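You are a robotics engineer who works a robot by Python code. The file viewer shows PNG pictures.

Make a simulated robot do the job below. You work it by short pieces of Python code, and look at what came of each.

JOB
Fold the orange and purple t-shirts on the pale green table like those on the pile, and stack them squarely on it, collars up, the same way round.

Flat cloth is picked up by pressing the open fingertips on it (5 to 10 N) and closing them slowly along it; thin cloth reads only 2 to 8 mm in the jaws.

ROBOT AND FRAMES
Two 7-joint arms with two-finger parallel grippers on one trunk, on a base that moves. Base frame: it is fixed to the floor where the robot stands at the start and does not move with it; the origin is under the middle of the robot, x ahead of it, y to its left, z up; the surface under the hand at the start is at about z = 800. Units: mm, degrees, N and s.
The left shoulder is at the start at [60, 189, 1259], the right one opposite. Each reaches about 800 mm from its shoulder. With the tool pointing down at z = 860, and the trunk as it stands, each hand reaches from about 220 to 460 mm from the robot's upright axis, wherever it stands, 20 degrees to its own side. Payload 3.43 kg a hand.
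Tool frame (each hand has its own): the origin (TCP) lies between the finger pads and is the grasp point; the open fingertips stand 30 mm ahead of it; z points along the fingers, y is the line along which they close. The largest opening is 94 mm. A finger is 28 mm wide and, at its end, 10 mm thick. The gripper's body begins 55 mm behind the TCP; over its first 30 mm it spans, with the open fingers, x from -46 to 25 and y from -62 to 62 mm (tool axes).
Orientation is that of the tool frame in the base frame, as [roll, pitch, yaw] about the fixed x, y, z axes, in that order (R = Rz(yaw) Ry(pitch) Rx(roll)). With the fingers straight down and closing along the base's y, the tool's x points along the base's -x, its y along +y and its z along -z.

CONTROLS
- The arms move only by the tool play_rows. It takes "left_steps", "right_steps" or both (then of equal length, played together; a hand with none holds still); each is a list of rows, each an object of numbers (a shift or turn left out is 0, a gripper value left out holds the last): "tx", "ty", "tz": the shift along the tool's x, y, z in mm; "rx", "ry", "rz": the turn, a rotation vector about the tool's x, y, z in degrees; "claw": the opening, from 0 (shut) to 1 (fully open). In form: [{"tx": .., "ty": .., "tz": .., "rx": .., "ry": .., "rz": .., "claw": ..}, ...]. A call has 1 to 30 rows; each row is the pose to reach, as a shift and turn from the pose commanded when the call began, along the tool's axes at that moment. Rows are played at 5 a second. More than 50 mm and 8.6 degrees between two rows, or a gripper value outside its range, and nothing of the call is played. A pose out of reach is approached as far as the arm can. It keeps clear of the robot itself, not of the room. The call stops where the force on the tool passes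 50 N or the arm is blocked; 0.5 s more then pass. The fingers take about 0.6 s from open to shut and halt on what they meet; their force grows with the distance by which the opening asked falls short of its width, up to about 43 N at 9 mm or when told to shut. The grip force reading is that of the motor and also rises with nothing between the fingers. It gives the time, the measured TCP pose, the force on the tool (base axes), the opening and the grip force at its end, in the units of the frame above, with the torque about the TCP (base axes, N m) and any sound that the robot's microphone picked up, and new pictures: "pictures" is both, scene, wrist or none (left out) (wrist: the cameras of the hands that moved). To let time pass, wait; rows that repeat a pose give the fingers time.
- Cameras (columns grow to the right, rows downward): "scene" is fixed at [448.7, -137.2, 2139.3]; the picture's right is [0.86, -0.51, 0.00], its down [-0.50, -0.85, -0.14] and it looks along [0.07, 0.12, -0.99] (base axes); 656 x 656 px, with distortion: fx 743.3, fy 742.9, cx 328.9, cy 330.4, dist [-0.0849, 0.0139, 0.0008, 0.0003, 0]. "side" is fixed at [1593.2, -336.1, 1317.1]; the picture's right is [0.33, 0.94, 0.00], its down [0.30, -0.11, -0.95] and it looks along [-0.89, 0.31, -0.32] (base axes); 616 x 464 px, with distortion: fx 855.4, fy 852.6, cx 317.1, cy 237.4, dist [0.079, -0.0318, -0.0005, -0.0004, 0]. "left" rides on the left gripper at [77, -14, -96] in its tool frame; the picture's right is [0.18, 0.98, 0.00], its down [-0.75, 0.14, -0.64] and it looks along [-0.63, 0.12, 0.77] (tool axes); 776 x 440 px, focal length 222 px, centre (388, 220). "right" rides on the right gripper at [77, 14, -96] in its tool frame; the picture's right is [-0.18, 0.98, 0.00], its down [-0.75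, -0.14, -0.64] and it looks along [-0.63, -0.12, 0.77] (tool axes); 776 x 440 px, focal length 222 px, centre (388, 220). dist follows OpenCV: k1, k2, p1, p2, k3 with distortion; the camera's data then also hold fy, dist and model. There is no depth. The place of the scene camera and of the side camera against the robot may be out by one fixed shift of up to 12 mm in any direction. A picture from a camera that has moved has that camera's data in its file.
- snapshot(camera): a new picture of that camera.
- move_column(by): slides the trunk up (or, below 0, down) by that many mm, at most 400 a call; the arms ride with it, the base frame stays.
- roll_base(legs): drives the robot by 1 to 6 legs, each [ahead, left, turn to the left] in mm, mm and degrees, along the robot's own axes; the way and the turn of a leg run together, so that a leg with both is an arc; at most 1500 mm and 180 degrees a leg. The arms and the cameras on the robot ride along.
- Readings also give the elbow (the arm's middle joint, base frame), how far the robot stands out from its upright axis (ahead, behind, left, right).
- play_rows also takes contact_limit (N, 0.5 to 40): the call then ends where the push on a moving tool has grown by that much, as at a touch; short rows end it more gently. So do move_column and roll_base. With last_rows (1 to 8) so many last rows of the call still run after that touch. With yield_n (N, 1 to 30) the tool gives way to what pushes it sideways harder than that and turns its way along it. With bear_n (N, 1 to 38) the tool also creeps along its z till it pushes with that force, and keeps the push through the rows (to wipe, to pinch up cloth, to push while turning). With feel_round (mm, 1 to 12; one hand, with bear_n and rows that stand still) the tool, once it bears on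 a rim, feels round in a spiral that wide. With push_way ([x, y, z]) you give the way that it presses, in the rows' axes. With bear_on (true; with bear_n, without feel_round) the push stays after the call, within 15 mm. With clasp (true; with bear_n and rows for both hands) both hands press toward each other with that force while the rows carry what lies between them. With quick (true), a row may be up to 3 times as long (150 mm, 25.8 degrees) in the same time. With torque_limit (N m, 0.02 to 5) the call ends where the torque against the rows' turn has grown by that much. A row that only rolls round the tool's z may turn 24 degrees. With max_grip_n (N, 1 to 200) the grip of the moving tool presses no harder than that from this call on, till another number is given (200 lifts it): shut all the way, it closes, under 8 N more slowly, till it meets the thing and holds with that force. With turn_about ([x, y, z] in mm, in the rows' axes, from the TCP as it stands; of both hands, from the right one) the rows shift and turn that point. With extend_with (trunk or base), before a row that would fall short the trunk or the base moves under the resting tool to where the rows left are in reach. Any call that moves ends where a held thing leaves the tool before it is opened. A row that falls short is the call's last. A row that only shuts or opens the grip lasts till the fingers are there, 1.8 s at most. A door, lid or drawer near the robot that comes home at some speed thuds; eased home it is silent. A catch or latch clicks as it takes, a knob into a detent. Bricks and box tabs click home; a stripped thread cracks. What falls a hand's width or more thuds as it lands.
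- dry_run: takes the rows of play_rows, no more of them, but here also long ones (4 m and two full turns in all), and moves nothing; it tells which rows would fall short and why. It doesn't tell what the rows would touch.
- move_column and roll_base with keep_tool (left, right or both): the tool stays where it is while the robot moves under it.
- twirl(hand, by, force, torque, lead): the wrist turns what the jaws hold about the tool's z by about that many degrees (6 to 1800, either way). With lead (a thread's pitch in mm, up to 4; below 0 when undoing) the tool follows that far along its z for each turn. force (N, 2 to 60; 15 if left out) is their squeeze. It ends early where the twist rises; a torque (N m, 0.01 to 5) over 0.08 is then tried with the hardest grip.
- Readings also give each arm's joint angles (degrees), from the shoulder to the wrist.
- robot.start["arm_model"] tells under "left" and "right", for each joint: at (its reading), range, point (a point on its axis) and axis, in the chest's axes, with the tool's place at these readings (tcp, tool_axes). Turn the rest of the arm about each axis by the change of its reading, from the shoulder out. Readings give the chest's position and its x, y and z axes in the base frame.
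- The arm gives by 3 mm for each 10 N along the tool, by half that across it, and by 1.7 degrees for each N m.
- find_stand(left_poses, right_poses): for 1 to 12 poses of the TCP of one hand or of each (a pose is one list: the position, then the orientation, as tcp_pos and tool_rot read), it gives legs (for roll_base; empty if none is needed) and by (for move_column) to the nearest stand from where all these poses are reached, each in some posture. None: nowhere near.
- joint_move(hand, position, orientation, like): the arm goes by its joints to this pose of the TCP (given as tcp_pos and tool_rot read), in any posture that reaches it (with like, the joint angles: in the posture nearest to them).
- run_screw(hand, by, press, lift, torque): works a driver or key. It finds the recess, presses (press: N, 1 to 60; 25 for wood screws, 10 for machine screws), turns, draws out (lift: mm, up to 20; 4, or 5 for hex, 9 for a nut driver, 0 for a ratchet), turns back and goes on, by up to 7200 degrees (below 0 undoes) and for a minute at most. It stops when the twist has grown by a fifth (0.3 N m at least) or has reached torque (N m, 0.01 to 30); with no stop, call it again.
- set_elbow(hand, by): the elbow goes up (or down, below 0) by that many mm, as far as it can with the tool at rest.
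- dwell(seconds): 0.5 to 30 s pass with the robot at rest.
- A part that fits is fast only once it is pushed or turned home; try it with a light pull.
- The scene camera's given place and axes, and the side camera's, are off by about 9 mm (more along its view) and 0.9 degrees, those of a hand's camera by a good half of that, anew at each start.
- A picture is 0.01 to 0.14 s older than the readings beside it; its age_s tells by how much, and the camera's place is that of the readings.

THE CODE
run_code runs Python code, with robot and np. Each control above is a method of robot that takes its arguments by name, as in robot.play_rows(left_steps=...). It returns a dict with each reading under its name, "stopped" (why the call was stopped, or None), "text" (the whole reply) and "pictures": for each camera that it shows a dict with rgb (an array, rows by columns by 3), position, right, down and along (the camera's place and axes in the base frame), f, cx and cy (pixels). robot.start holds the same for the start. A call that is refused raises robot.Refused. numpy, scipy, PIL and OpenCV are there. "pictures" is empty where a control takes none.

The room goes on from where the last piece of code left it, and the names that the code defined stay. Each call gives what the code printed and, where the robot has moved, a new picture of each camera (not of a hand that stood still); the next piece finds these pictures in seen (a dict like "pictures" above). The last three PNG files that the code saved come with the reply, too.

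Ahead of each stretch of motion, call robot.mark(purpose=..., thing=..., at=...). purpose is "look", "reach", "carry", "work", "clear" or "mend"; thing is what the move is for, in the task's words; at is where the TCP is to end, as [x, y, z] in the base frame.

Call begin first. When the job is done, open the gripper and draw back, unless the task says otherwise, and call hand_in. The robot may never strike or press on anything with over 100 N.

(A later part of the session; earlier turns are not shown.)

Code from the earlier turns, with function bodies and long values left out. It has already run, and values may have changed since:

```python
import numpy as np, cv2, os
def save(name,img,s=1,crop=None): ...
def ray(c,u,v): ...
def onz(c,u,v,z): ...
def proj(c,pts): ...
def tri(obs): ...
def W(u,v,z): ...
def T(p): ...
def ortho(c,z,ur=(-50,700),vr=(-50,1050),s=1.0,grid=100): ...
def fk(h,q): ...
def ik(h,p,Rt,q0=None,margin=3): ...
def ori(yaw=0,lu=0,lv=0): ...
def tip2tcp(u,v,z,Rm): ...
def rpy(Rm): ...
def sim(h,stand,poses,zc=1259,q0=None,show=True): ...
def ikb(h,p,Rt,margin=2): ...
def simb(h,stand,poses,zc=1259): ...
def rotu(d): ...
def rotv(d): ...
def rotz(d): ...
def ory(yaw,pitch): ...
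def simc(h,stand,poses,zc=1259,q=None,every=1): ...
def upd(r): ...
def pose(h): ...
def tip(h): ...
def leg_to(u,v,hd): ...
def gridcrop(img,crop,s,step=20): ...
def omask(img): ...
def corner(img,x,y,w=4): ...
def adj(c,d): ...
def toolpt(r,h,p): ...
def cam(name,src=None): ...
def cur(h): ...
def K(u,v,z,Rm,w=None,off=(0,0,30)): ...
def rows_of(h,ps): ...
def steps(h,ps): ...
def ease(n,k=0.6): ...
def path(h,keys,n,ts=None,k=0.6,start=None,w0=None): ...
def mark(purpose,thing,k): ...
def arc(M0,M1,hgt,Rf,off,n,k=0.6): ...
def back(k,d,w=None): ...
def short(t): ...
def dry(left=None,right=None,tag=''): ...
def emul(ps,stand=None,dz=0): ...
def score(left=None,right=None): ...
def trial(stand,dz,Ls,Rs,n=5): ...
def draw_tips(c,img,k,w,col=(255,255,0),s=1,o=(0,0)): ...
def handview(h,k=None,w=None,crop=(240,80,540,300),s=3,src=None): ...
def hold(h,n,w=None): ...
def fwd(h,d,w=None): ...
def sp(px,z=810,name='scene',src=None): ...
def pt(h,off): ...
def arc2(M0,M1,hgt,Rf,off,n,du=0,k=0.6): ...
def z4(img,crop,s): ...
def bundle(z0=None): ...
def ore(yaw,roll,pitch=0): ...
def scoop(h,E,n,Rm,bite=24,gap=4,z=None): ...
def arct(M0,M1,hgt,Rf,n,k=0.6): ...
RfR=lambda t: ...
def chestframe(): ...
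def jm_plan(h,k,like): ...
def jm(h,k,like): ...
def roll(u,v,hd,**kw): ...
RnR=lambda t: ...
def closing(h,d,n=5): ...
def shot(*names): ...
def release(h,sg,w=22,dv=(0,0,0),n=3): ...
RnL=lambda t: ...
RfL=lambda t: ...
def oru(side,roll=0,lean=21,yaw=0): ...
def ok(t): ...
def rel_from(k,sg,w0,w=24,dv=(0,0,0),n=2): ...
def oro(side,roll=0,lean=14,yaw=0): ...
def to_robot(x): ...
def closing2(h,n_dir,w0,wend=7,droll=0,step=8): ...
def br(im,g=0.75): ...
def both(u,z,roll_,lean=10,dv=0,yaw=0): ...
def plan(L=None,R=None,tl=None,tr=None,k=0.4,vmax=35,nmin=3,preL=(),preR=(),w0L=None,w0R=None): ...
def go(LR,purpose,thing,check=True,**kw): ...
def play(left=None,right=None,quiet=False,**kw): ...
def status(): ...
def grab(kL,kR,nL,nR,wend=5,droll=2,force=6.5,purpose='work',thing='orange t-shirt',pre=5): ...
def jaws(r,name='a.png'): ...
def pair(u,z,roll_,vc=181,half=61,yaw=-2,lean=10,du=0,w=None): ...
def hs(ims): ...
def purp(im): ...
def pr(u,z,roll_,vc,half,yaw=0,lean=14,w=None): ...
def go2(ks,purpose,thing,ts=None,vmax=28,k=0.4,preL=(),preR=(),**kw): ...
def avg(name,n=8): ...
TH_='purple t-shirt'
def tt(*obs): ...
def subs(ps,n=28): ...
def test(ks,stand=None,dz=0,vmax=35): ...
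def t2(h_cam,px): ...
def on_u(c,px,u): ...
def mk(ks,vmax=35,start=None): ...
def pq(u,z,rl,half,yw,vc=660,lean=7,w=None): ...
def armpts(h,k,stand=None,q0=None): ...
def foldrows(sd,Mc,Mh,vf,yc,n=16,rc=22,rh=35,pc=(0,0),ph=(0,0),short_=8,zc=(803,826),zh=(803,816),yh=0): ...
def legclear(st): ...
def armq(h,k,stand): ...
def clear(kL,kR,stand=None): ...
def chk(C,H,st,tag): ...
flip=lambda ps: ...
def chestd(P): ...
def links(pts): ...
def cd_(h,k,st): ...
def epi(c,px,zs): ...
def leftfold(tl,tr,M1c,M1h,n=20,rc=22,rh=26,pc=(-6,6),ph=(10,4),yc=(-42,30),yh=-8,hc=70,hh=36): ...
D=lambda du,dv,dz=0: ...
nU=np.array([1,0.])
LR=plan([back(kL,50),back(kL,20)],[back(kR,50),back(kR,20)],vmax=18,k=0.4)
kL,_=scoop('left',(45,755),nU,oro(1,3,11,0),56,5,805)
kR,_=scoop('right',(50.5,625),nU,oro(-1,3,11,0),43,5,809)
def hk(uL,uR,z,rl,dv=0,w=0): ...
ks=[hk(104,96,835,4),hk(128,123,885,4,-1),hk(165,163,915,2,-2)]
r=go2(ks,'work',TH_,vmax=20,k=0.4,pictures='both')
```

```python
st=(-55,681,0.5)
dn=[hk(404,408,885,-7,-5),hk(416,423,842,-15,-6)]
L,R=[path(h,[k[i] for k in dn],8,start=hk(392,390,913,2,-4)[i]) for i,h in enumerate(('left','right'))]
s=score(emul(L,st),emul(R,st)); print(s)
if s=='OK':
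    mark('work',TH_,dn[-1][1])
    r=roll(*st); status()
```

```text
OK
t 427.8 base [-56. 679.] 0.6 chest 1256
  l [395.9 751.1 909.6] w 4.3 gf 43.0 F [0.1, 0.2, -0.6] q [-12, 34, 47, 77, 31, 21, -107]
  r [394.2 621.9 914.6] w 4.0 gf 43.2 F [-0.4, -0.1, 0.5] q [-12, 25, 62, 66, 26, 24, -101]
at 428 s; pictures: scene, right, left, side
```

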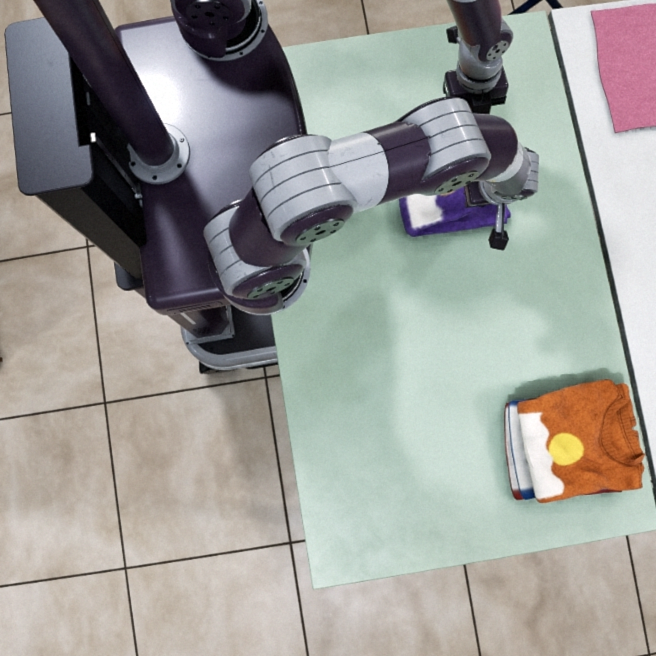

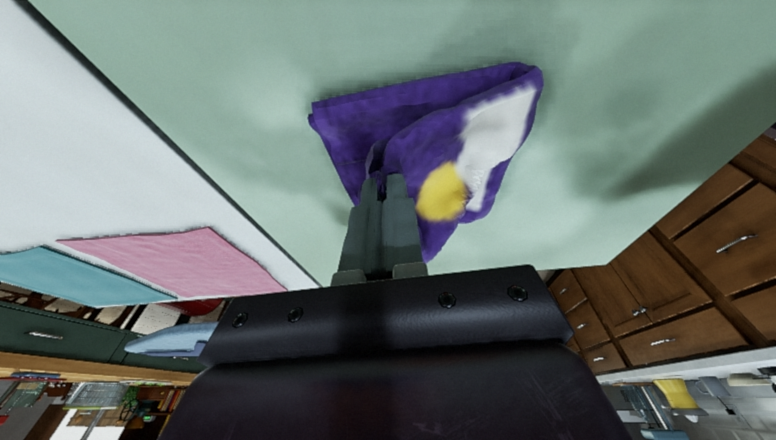

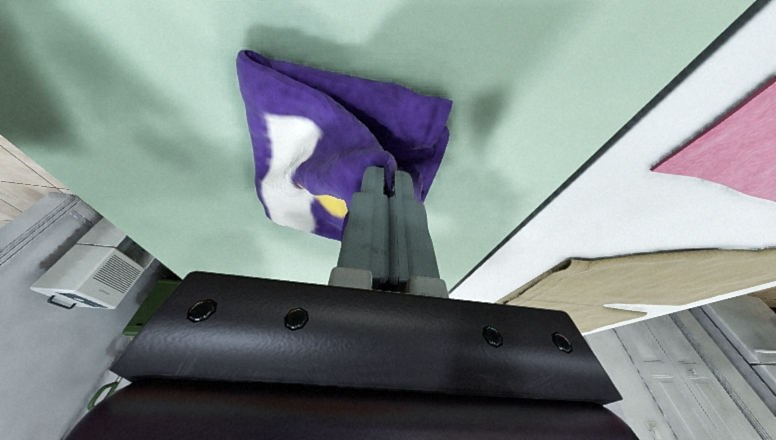

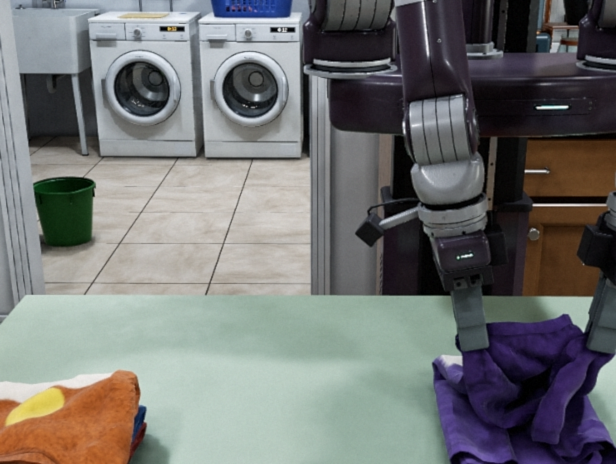

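```python
A={n:avg(n,4) for n in('left','right','scene','side')}
cs,cd,cl,cr=[cam(n,A) for n in('scene','side','left','right')]
save('a.png',np.hstack([purp(ortho(c,818,(230,500),(570,820),2.2,20)) for c in(cs,cl,cr)]))
save('b.png',gridcrop(purp(A['side']['rgb']),(420,290,616,464),6,20))
```

```text
at 428 s; pictures: a.png, b.png
```

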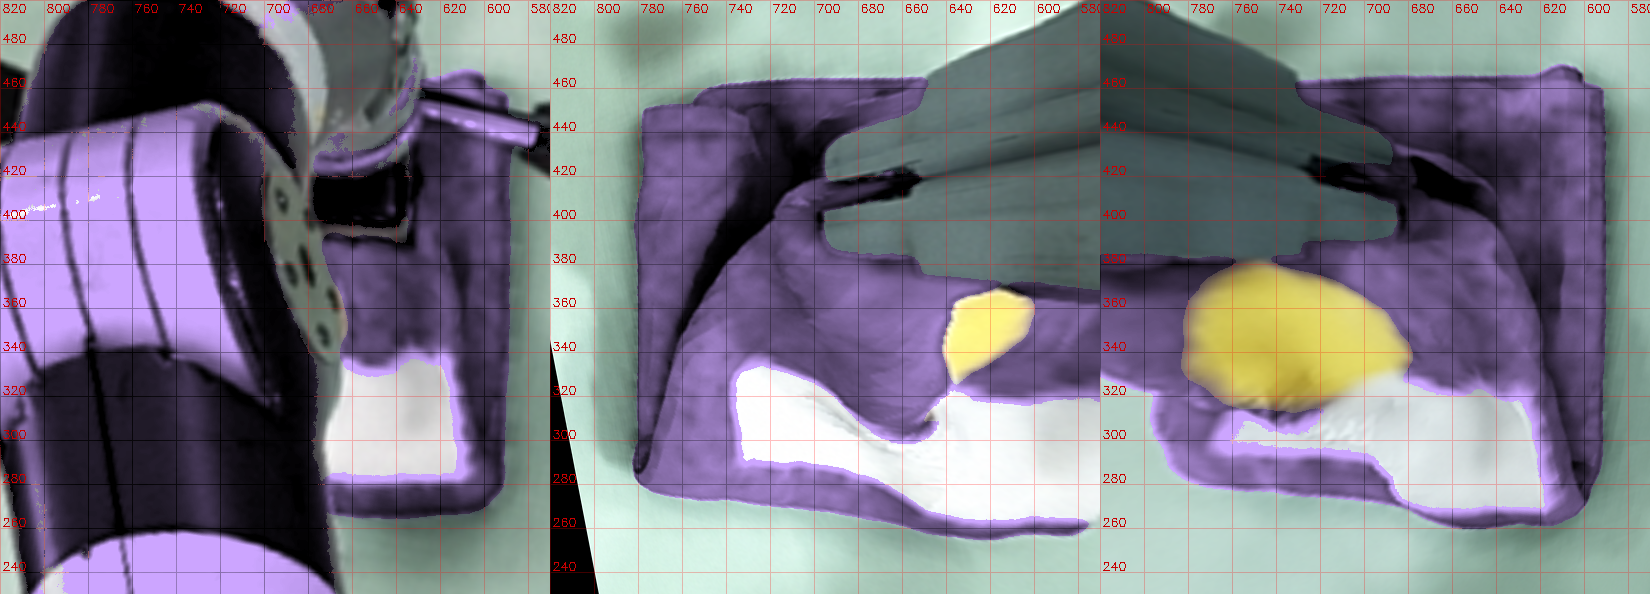

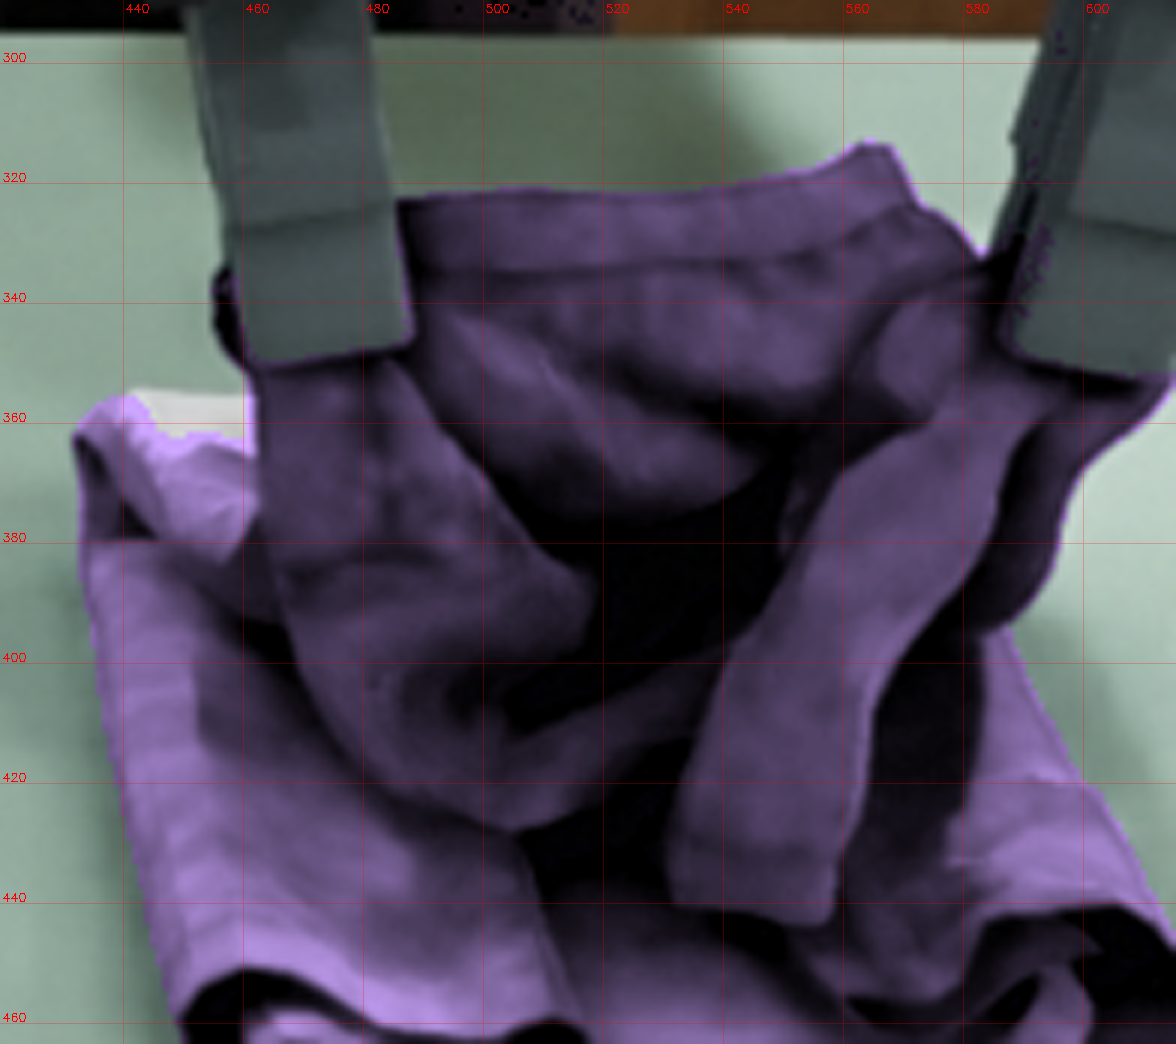

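```python
dn=[hk(403,409,885,-7,-5),hk(412,424,842,-15,-6)]
r=go2(dn,'work',TH_,vmax=14,k=0.5,pictures='both')
A={n:avg(n,4) for n in('left','right','scene','side')}
cs,cd,cl,cr=[cam(n,A) for n in('scene','side','left','right')]
save('a.png',np.hstack([purp(ortho(c,818,(230,500),(570,820),2.2,20)) for c in(cs,cl,cr)]))
save('b.png',gridcrop(purp(A['side']['rgb']),(420,330,616,464),6,20))
```

```text
t 430.1 base [-56. 679.] 0.6 chest 1256
  l [410.9 748.3 841. ] w 4.3 gf 43.1 F [0.2, 0.0, -0.3] q [-10, 64, 30, 55, 19, 45, -94]
  r [423.5 618.8 844.3] w 4.0 gf 43.1 F [0.1, 0.3, 1.1] q [-9, 61, 40, 43, 18, 50, -92]
at 436 s; pictures: scene, right, left, side, a.png, b.png
```

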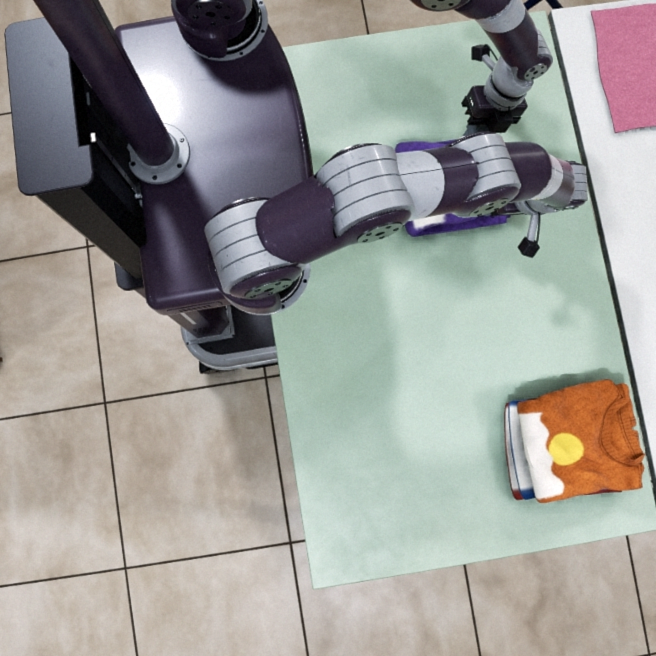

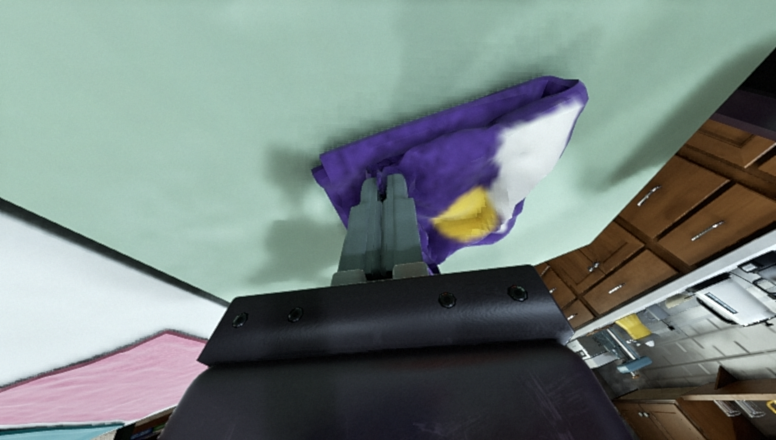

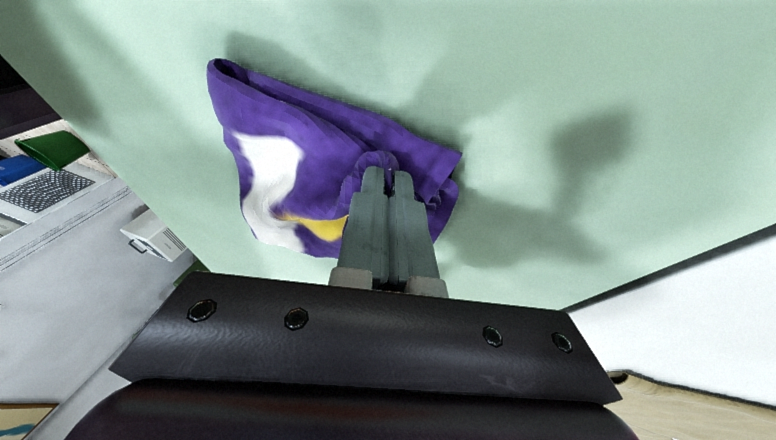

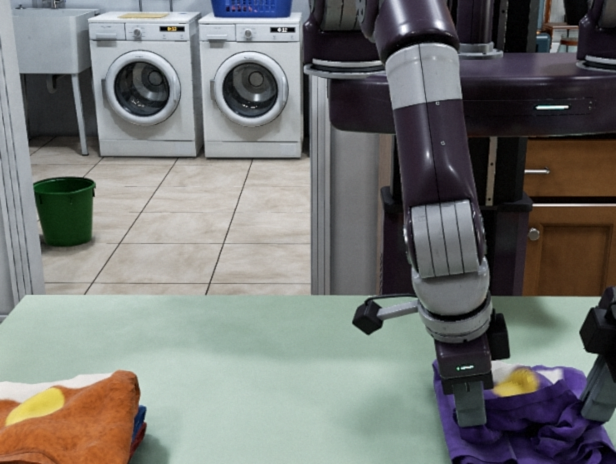

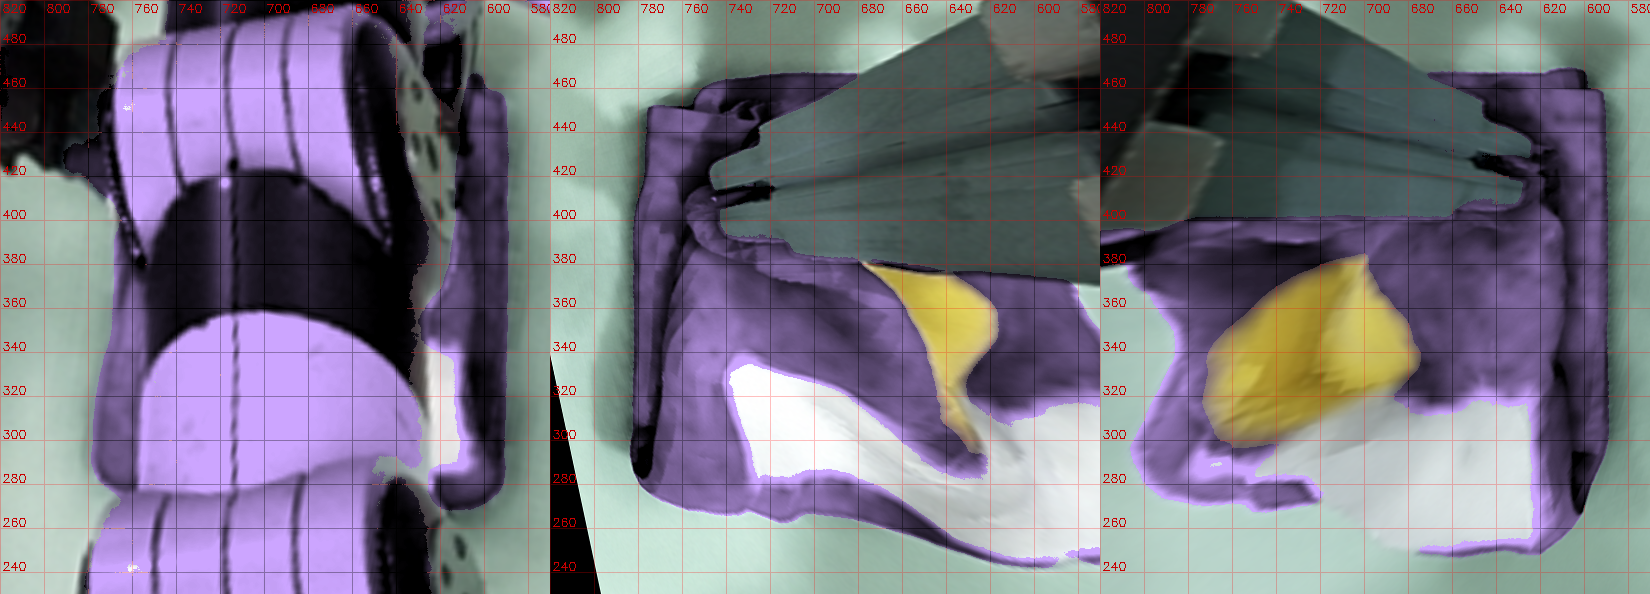

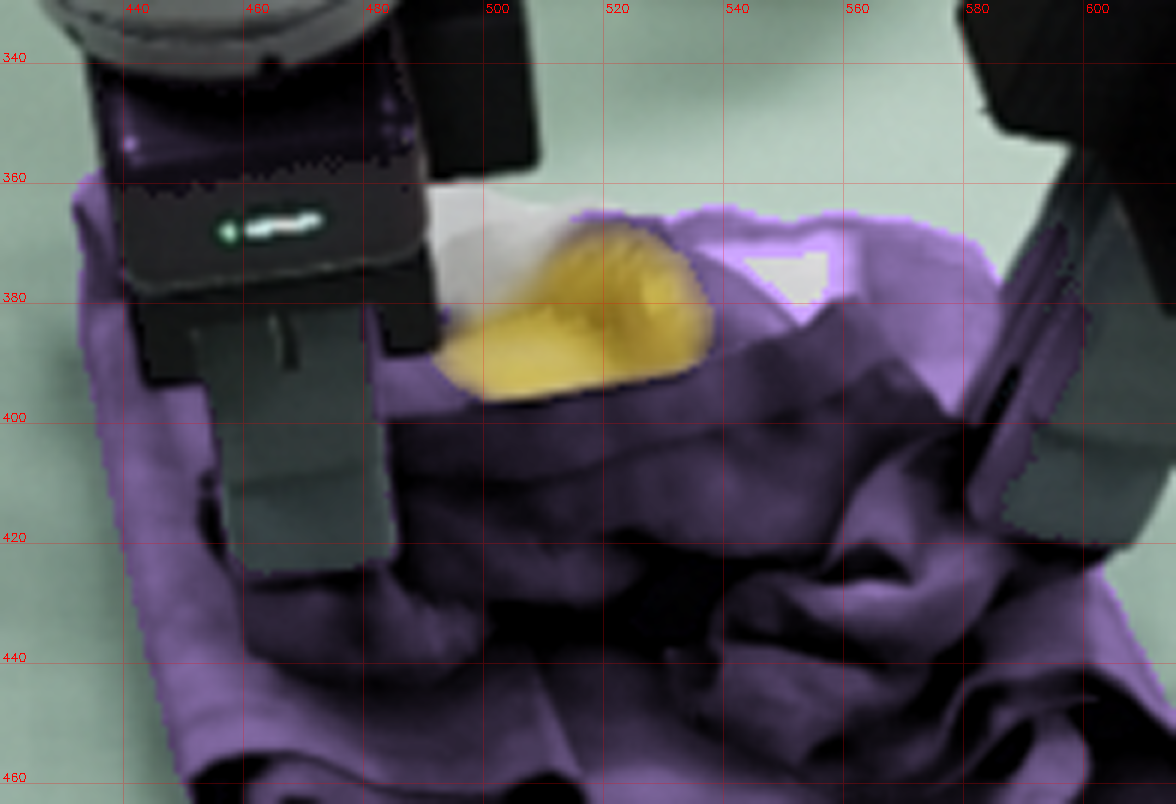

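```python
a=[hk(417,425,841,-15,-6),hk(421,426,840,-14,-6),hk(431,436,840,-13,-6,26),hk(440,445,843,-11,-6,36)]
b=[hk(462,466,850,-8,-6,36),hk(484,486,866,-4,-6,40),hk(470,472,898,-4,-6,56)]
r=go2(b,'clear',TH_,preL=[x[0] for x in a],preR=[x[1] for x in a],vmax=16,k=0.4,pictures='both')
```

```text
t 439.2 base [-56. 679.] 0.6 chest 1256
  l [468.9 748.3 896.8] w 55.9 gf 0.0 F [0.3, -0.4, 0.1] q [-10, 55, 31, 57, 18, 40, -94]
  r [471.  619.2 900.1] w 55.6 gf 0.1 F [-0.5, -0.1, 0.8] q [-9, 52, 37, 53, 18, 41, -94]
at 439 s; pictures: scene, right, left, side
```

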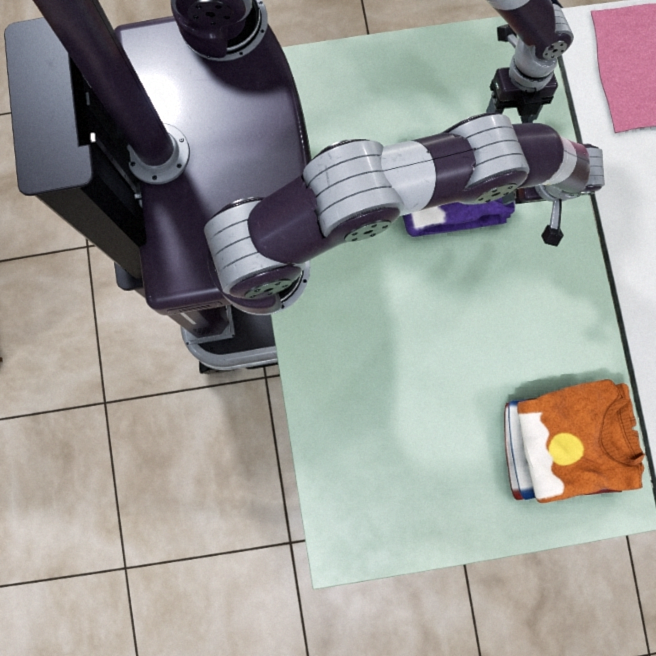

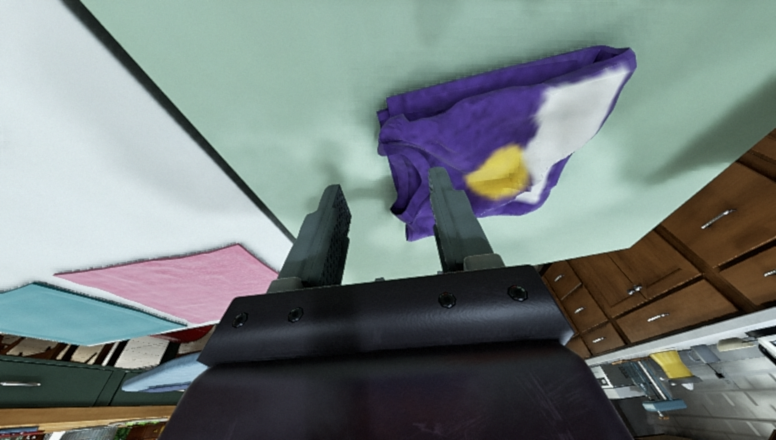

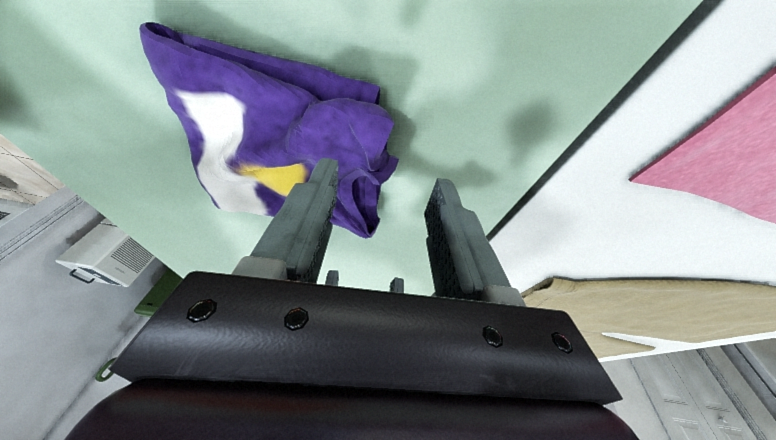

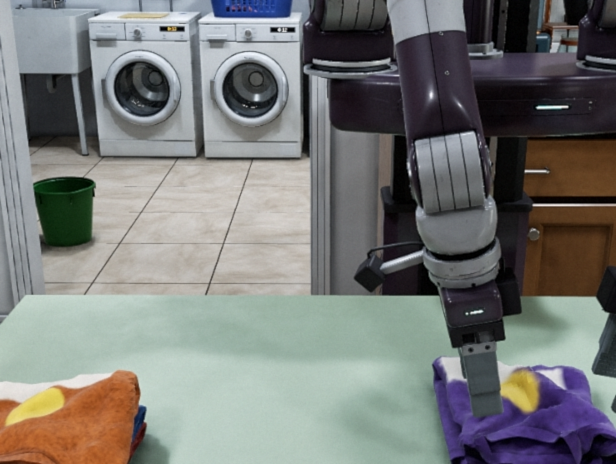

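```python
A={n:avg(n,4) for n in('left','right','scene','side')}
cs,cd,cl,cr=[cam(n,A) for n in('scene','side','left','right')]
save('a.png',np.vstack([np.hstack([purp(ortho(c,z,(230,510),(570,820),2.2,20)) for c in(cs,cl,cr)]) for z in(815,840)]))
save('b.png',gridcrop(purp(A['side']['rgb']),(420,340,616,464),7,20))
save('c.png',np.hstack([gridcrop(purp(A['left']['rgb']),(130,10,420,250),3,20),gridcrop(purp(A['right']['rgb']),(360,20,650,260),3,20)]))
```

```text
at 439 s; pictures: a.png, b.png, c.png
```

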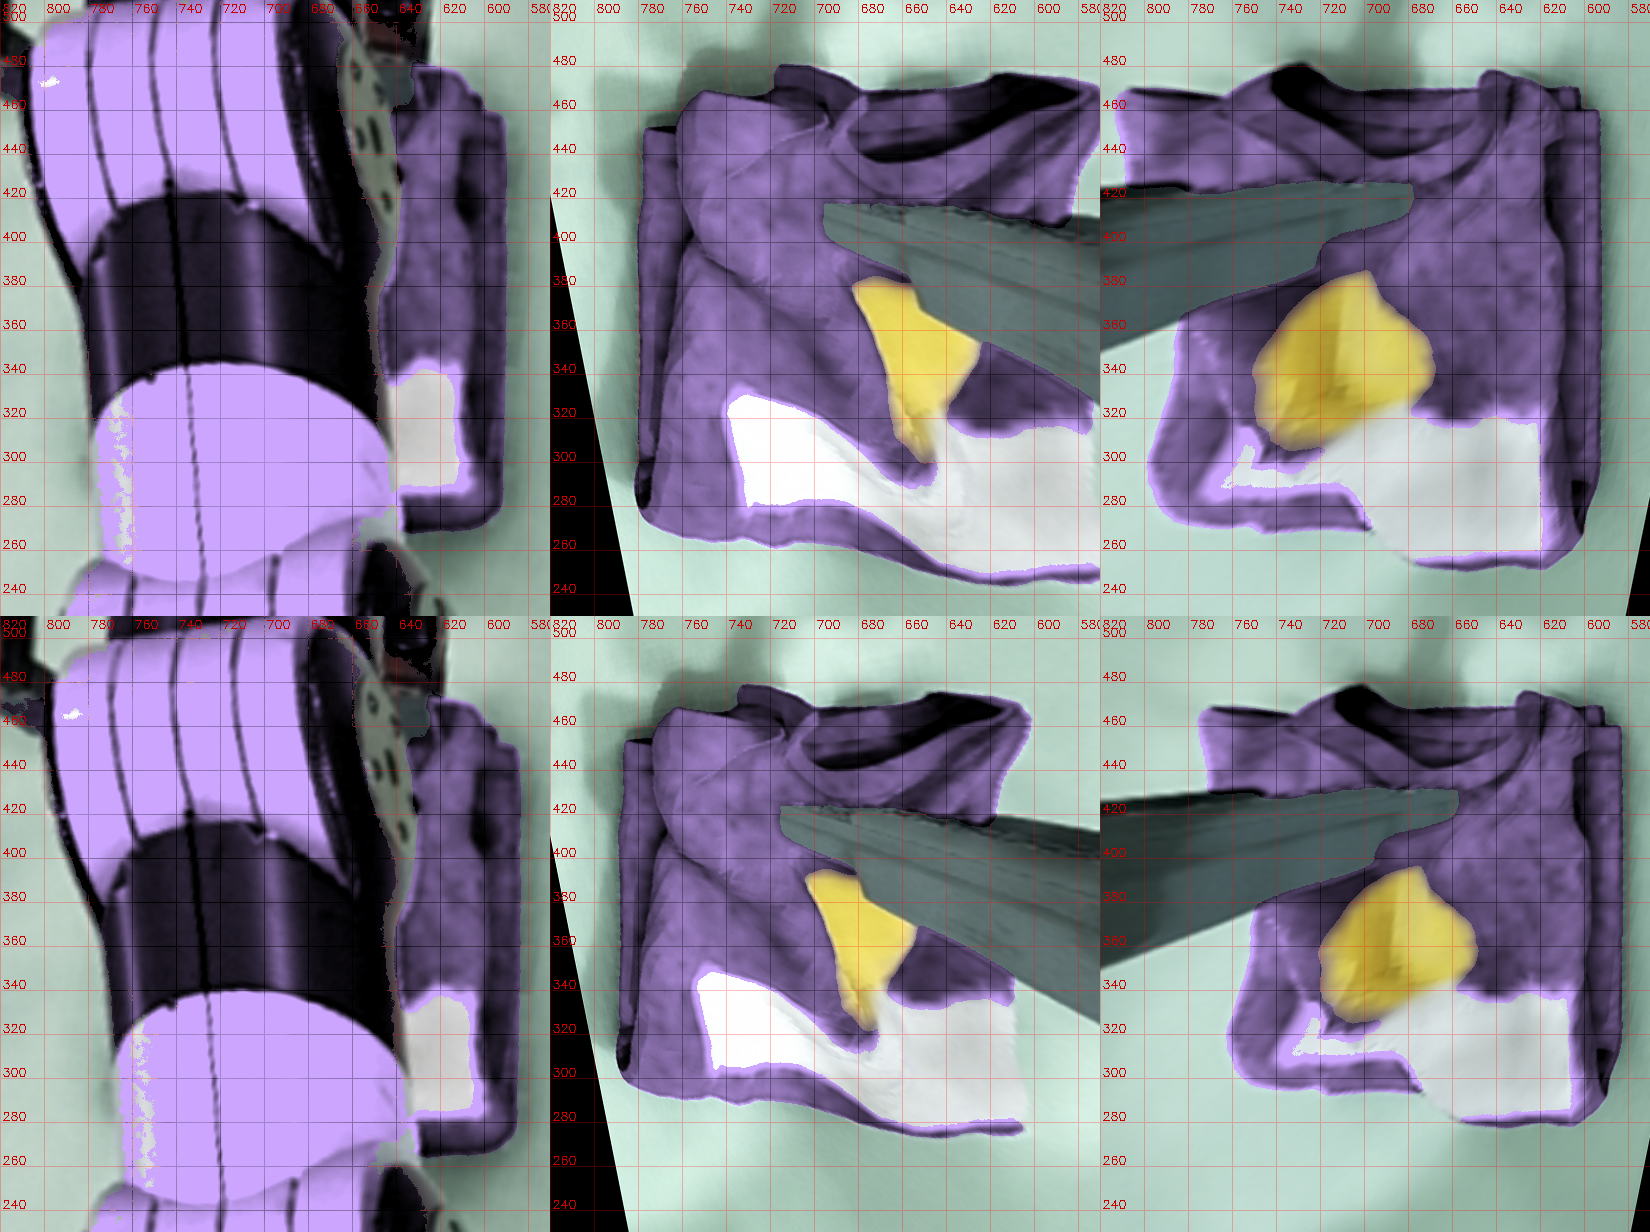

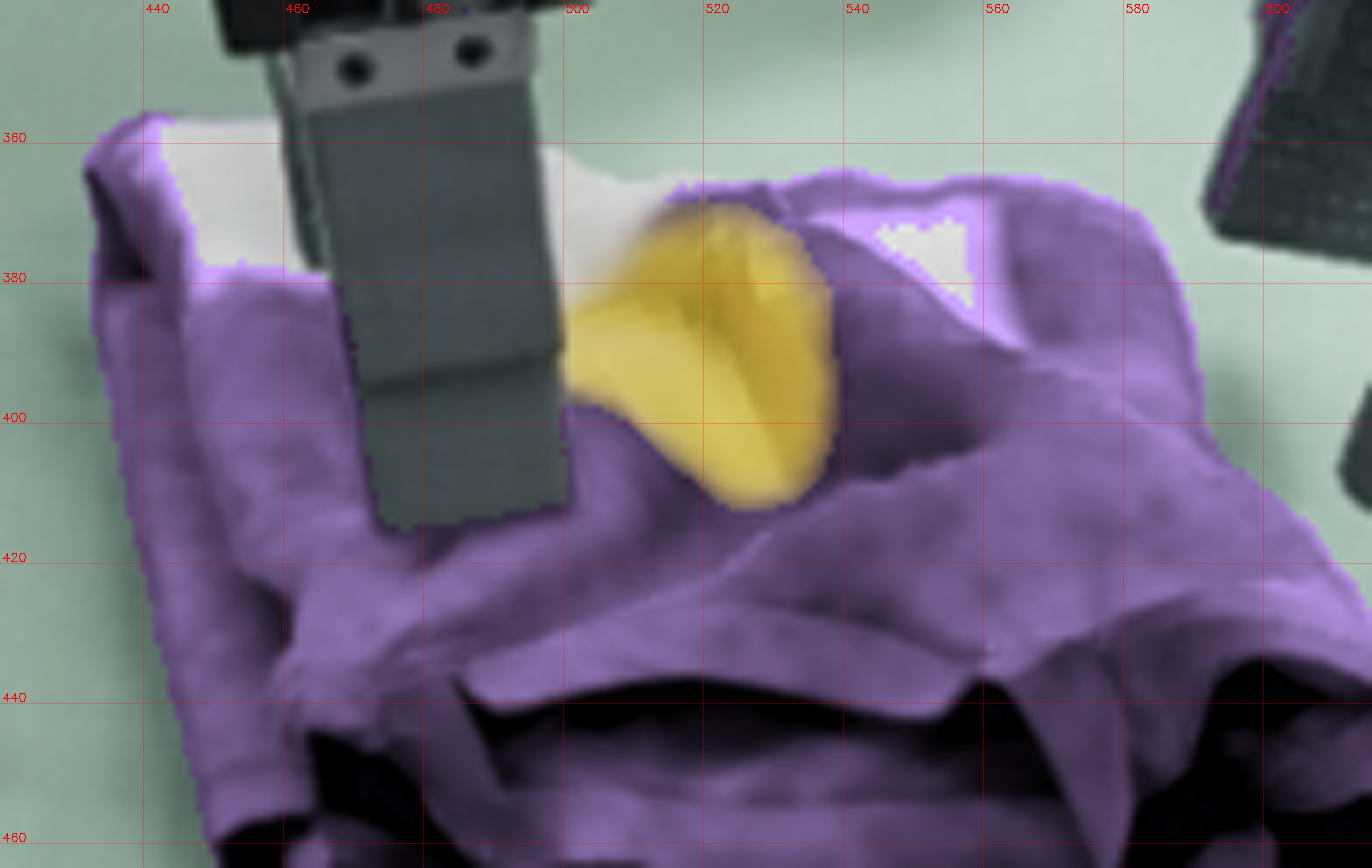

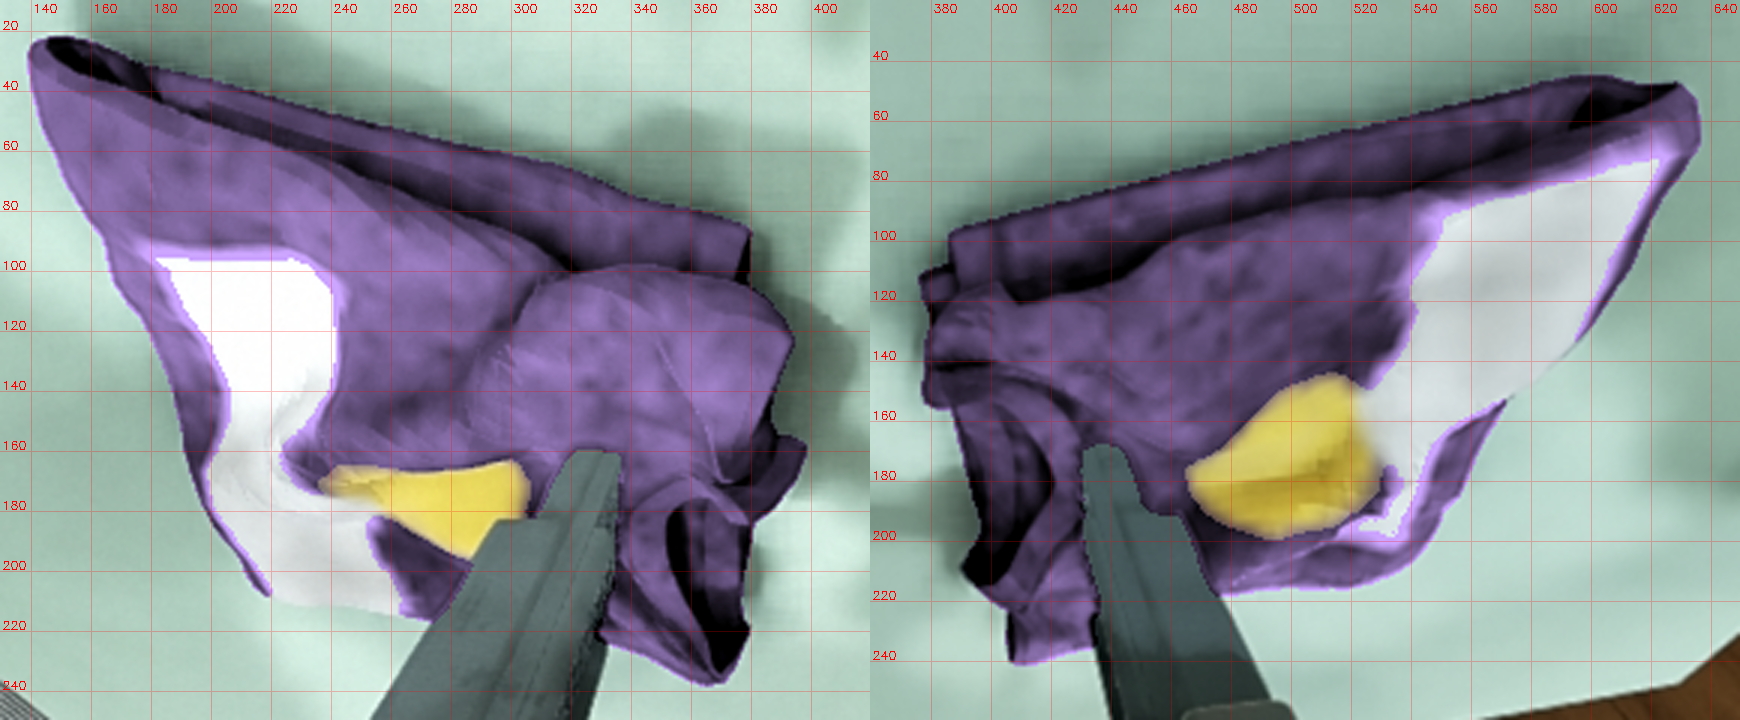

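```python
nB=np.array([-1,0.])
kL,_=scoop('left',(465,745),nB,oro(1,-5,8,0),54,9,808)
kR,_=scoop('right',(468,622),nB,oro(-1,-5,8,0),53,13,812)
print(clear(kL,kR))
LR=plan([back(kL,62),back(kL,22)],[back(kR,62),back(kR,22)],vmax=18,k=0.4)
r=go(LR,'reach',TH_,pictures='both')
if r:
    pc=r['pictures']; save('a.png',np.hstack([purp(z4(pc[h]['rgb'],(260,80,520,280),3)) for h in('left','right')]))
```

```text
(146, 0, 0, 464, 464)
t 440.9 base [-56. 679.] 0.6 chest 1256
  l [443.1 748.3 830.2] w 61.9 gf 0.0 F [0.2, -0.1, -0.2] q [-12, 63, 32, 54, 16, 34, -92]
  r [448.9 619.  834.1] w 66.8 gf 0.0 F [-0.5, -0.1, 0.9] q [-11, 60, 38, 50, 15, 36, -91]
at 441 s; pictures: scene, right, left, side, a.png
```

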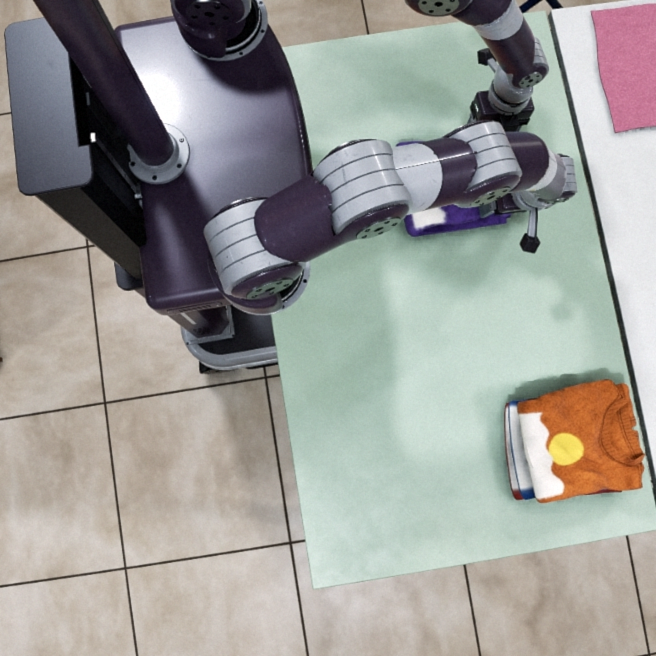

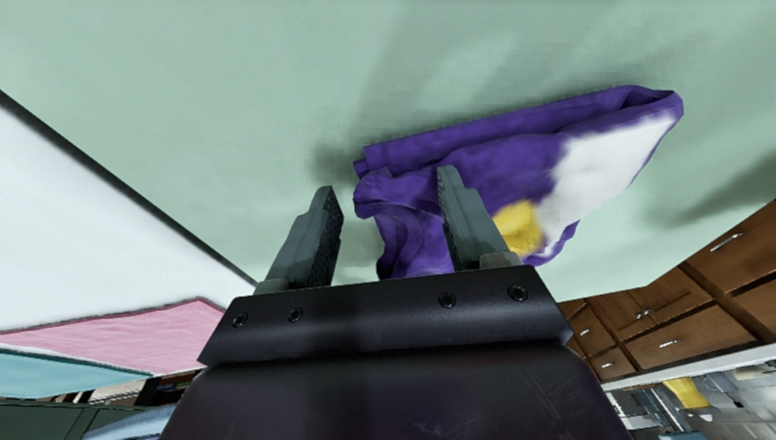

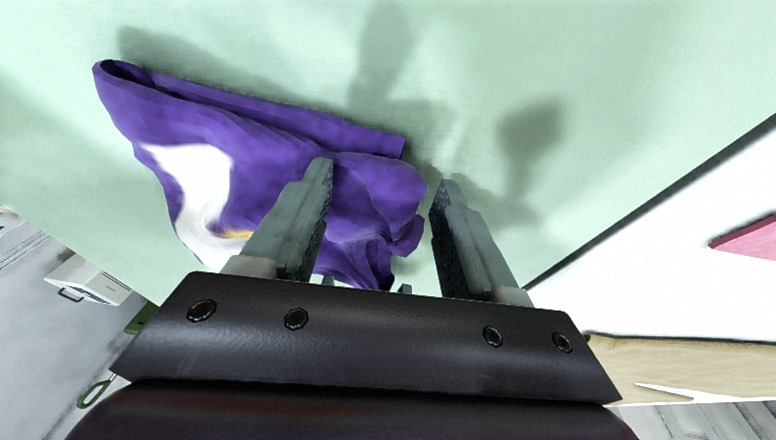

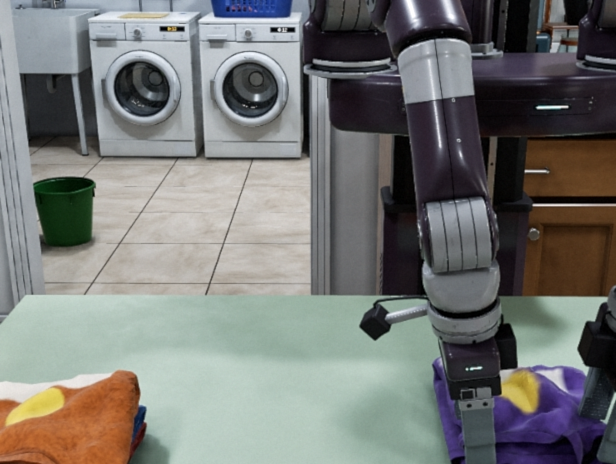

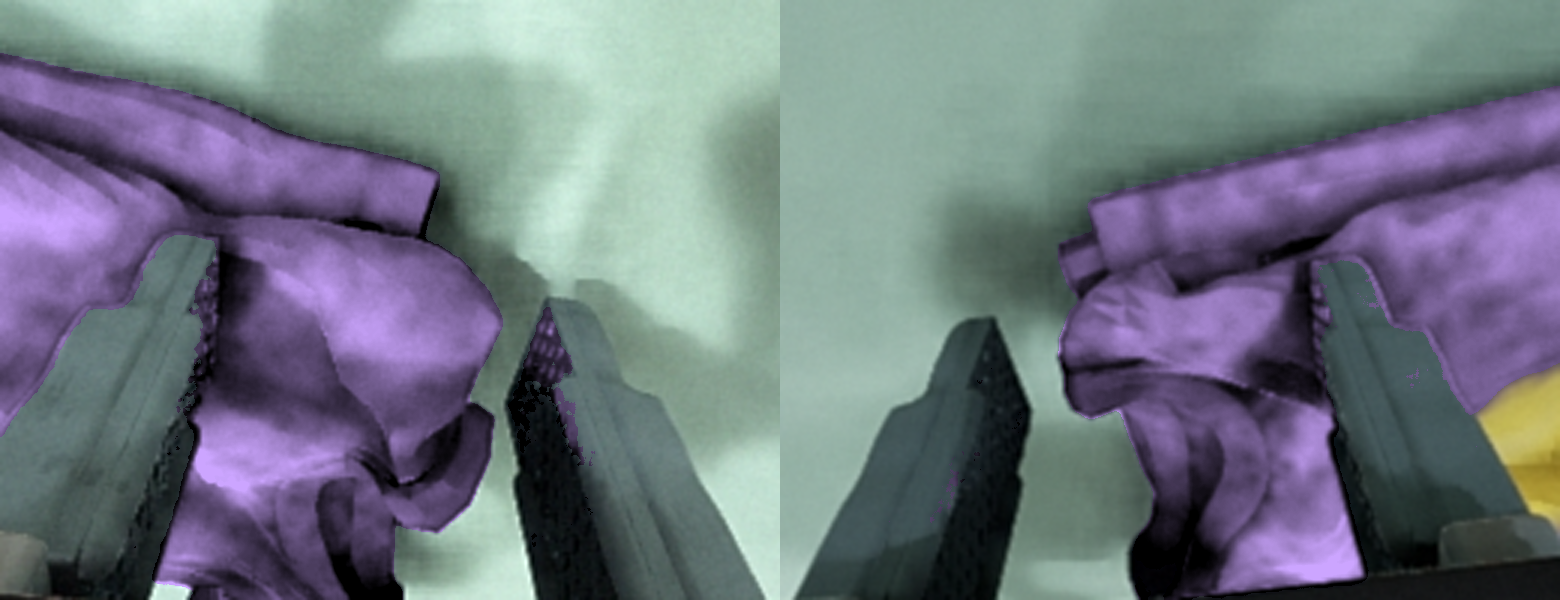

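```python
kL,_=scoop('left',(464,745),nB,oro(1,-5,8,0),56,8,808)
kR,_=scoop('right',(468,622),nB,oro(-1,-5,8,0),54,11,812)
r=grab(kL,kR,nB,nB,wend=9,droll=1,force=7,purpose='carry',thing=TH_)
if r: jaws(r)
```

```text
t 441.9 base [-56. 679.] 0.6 chest 1256
  l [439.3 745.5 812.2] w 65.0 gf 0.0 F [0.4, -0.1, 0.3] q [-13, 66, 32, 53, 16, 33, -91]
  r [446.1 622.1 815.8] w 63.8 gf 0.1 F [-0.3, -0.1, 1.2] q [-11, 64, 38, 48, 16, 35, -91]
pressed {'left': (np.float64(803.5), 7.3), 'right': (np.float64(808.9), 4.8)}
t 446.7 base [-56. 679.] 0.6 chest 1256
  l [412.9 744.3 805.7] w 7.8 gf 40.7 F [1.9, -1.8, 7.6] q [-13, 63, 36, 56, 18, 30, -93]
  r [419.5 623.4 811. ] w 7.9 gf 33.0 F [1.6, -0.4, 7.5] q [-12, 60, 42, 52, 18, 31, -93]
at 447 s; pictures: scene, right, left, side, a.png
```

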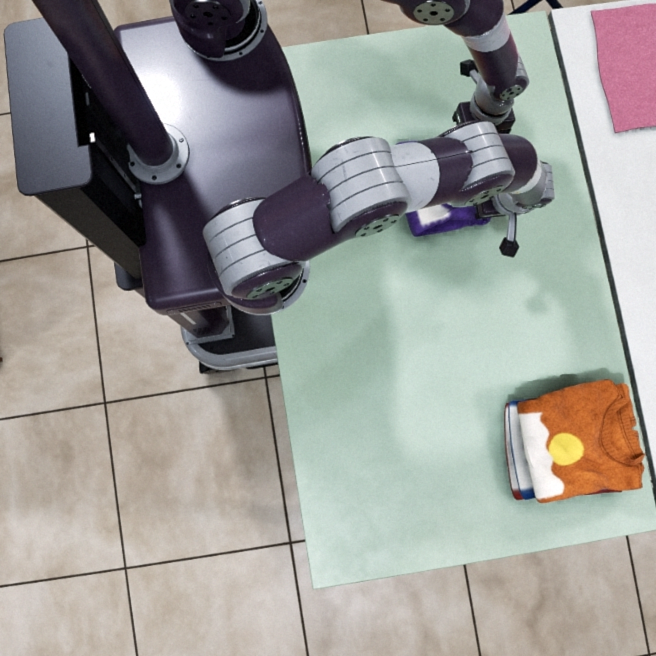

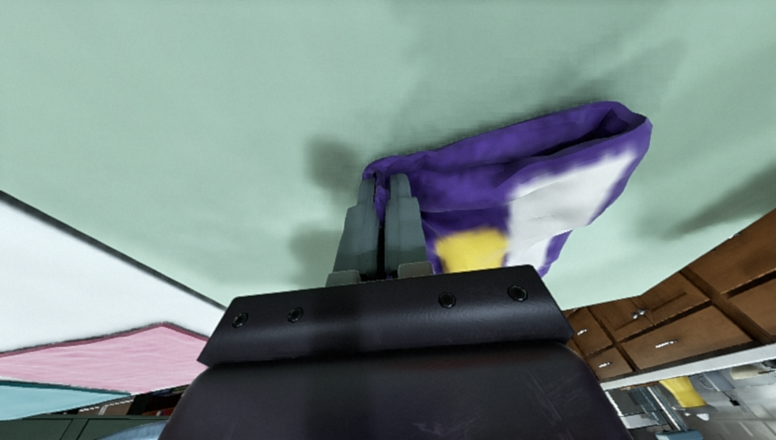

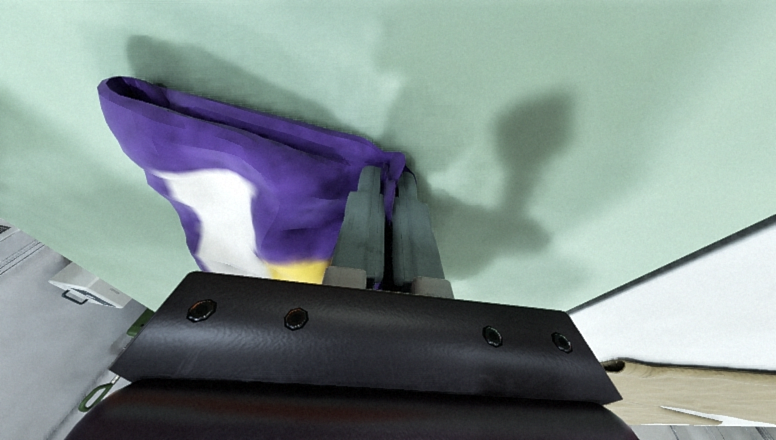

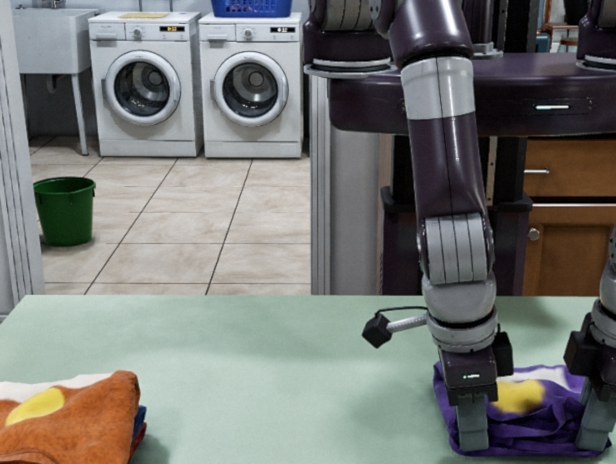

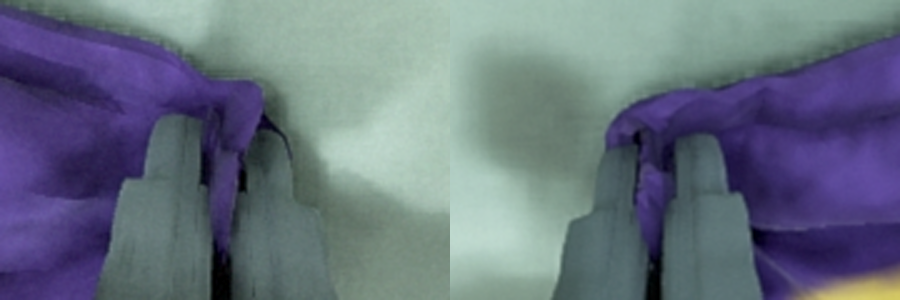

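```python
def ck(u,z,rl,w=0): return K(u-3,744.3,z-2,oro(1,rl,8,0),w),K(u+3,623.4,z+2,oro(-1,rl,8,0),w)
r=go2([ck(412,835,-6),ck(392,892,-5)],'carry',TH_,vmax=16,k=0.4,pictures='both')
if r:
    pc=r['pictures']; save('a.png',np.hstack([purp(z4(pc['left']['rgb'],(180,40,480,260),3)),purp(z4(pc['right']['rgb'],(300,40,600,260),3))]))
```

```text
t 450.5 base [-56. 679.] 0.6 chest 1256
  l [387.7 744.  886.6] w 7.6 gf 42.7 F [0.0, -0.5, -1.0] q [-14, 43, 42, 72, 20, 28, -94]
  r [392.9 623.2 891.5] w 7.8 gf 31.9 F [-0.1, 0.3, 0.3] q [-13, 40, 47, 67, 18, 31, -92]
at 451 s; pictures: scene, right, left, side, a.png
```

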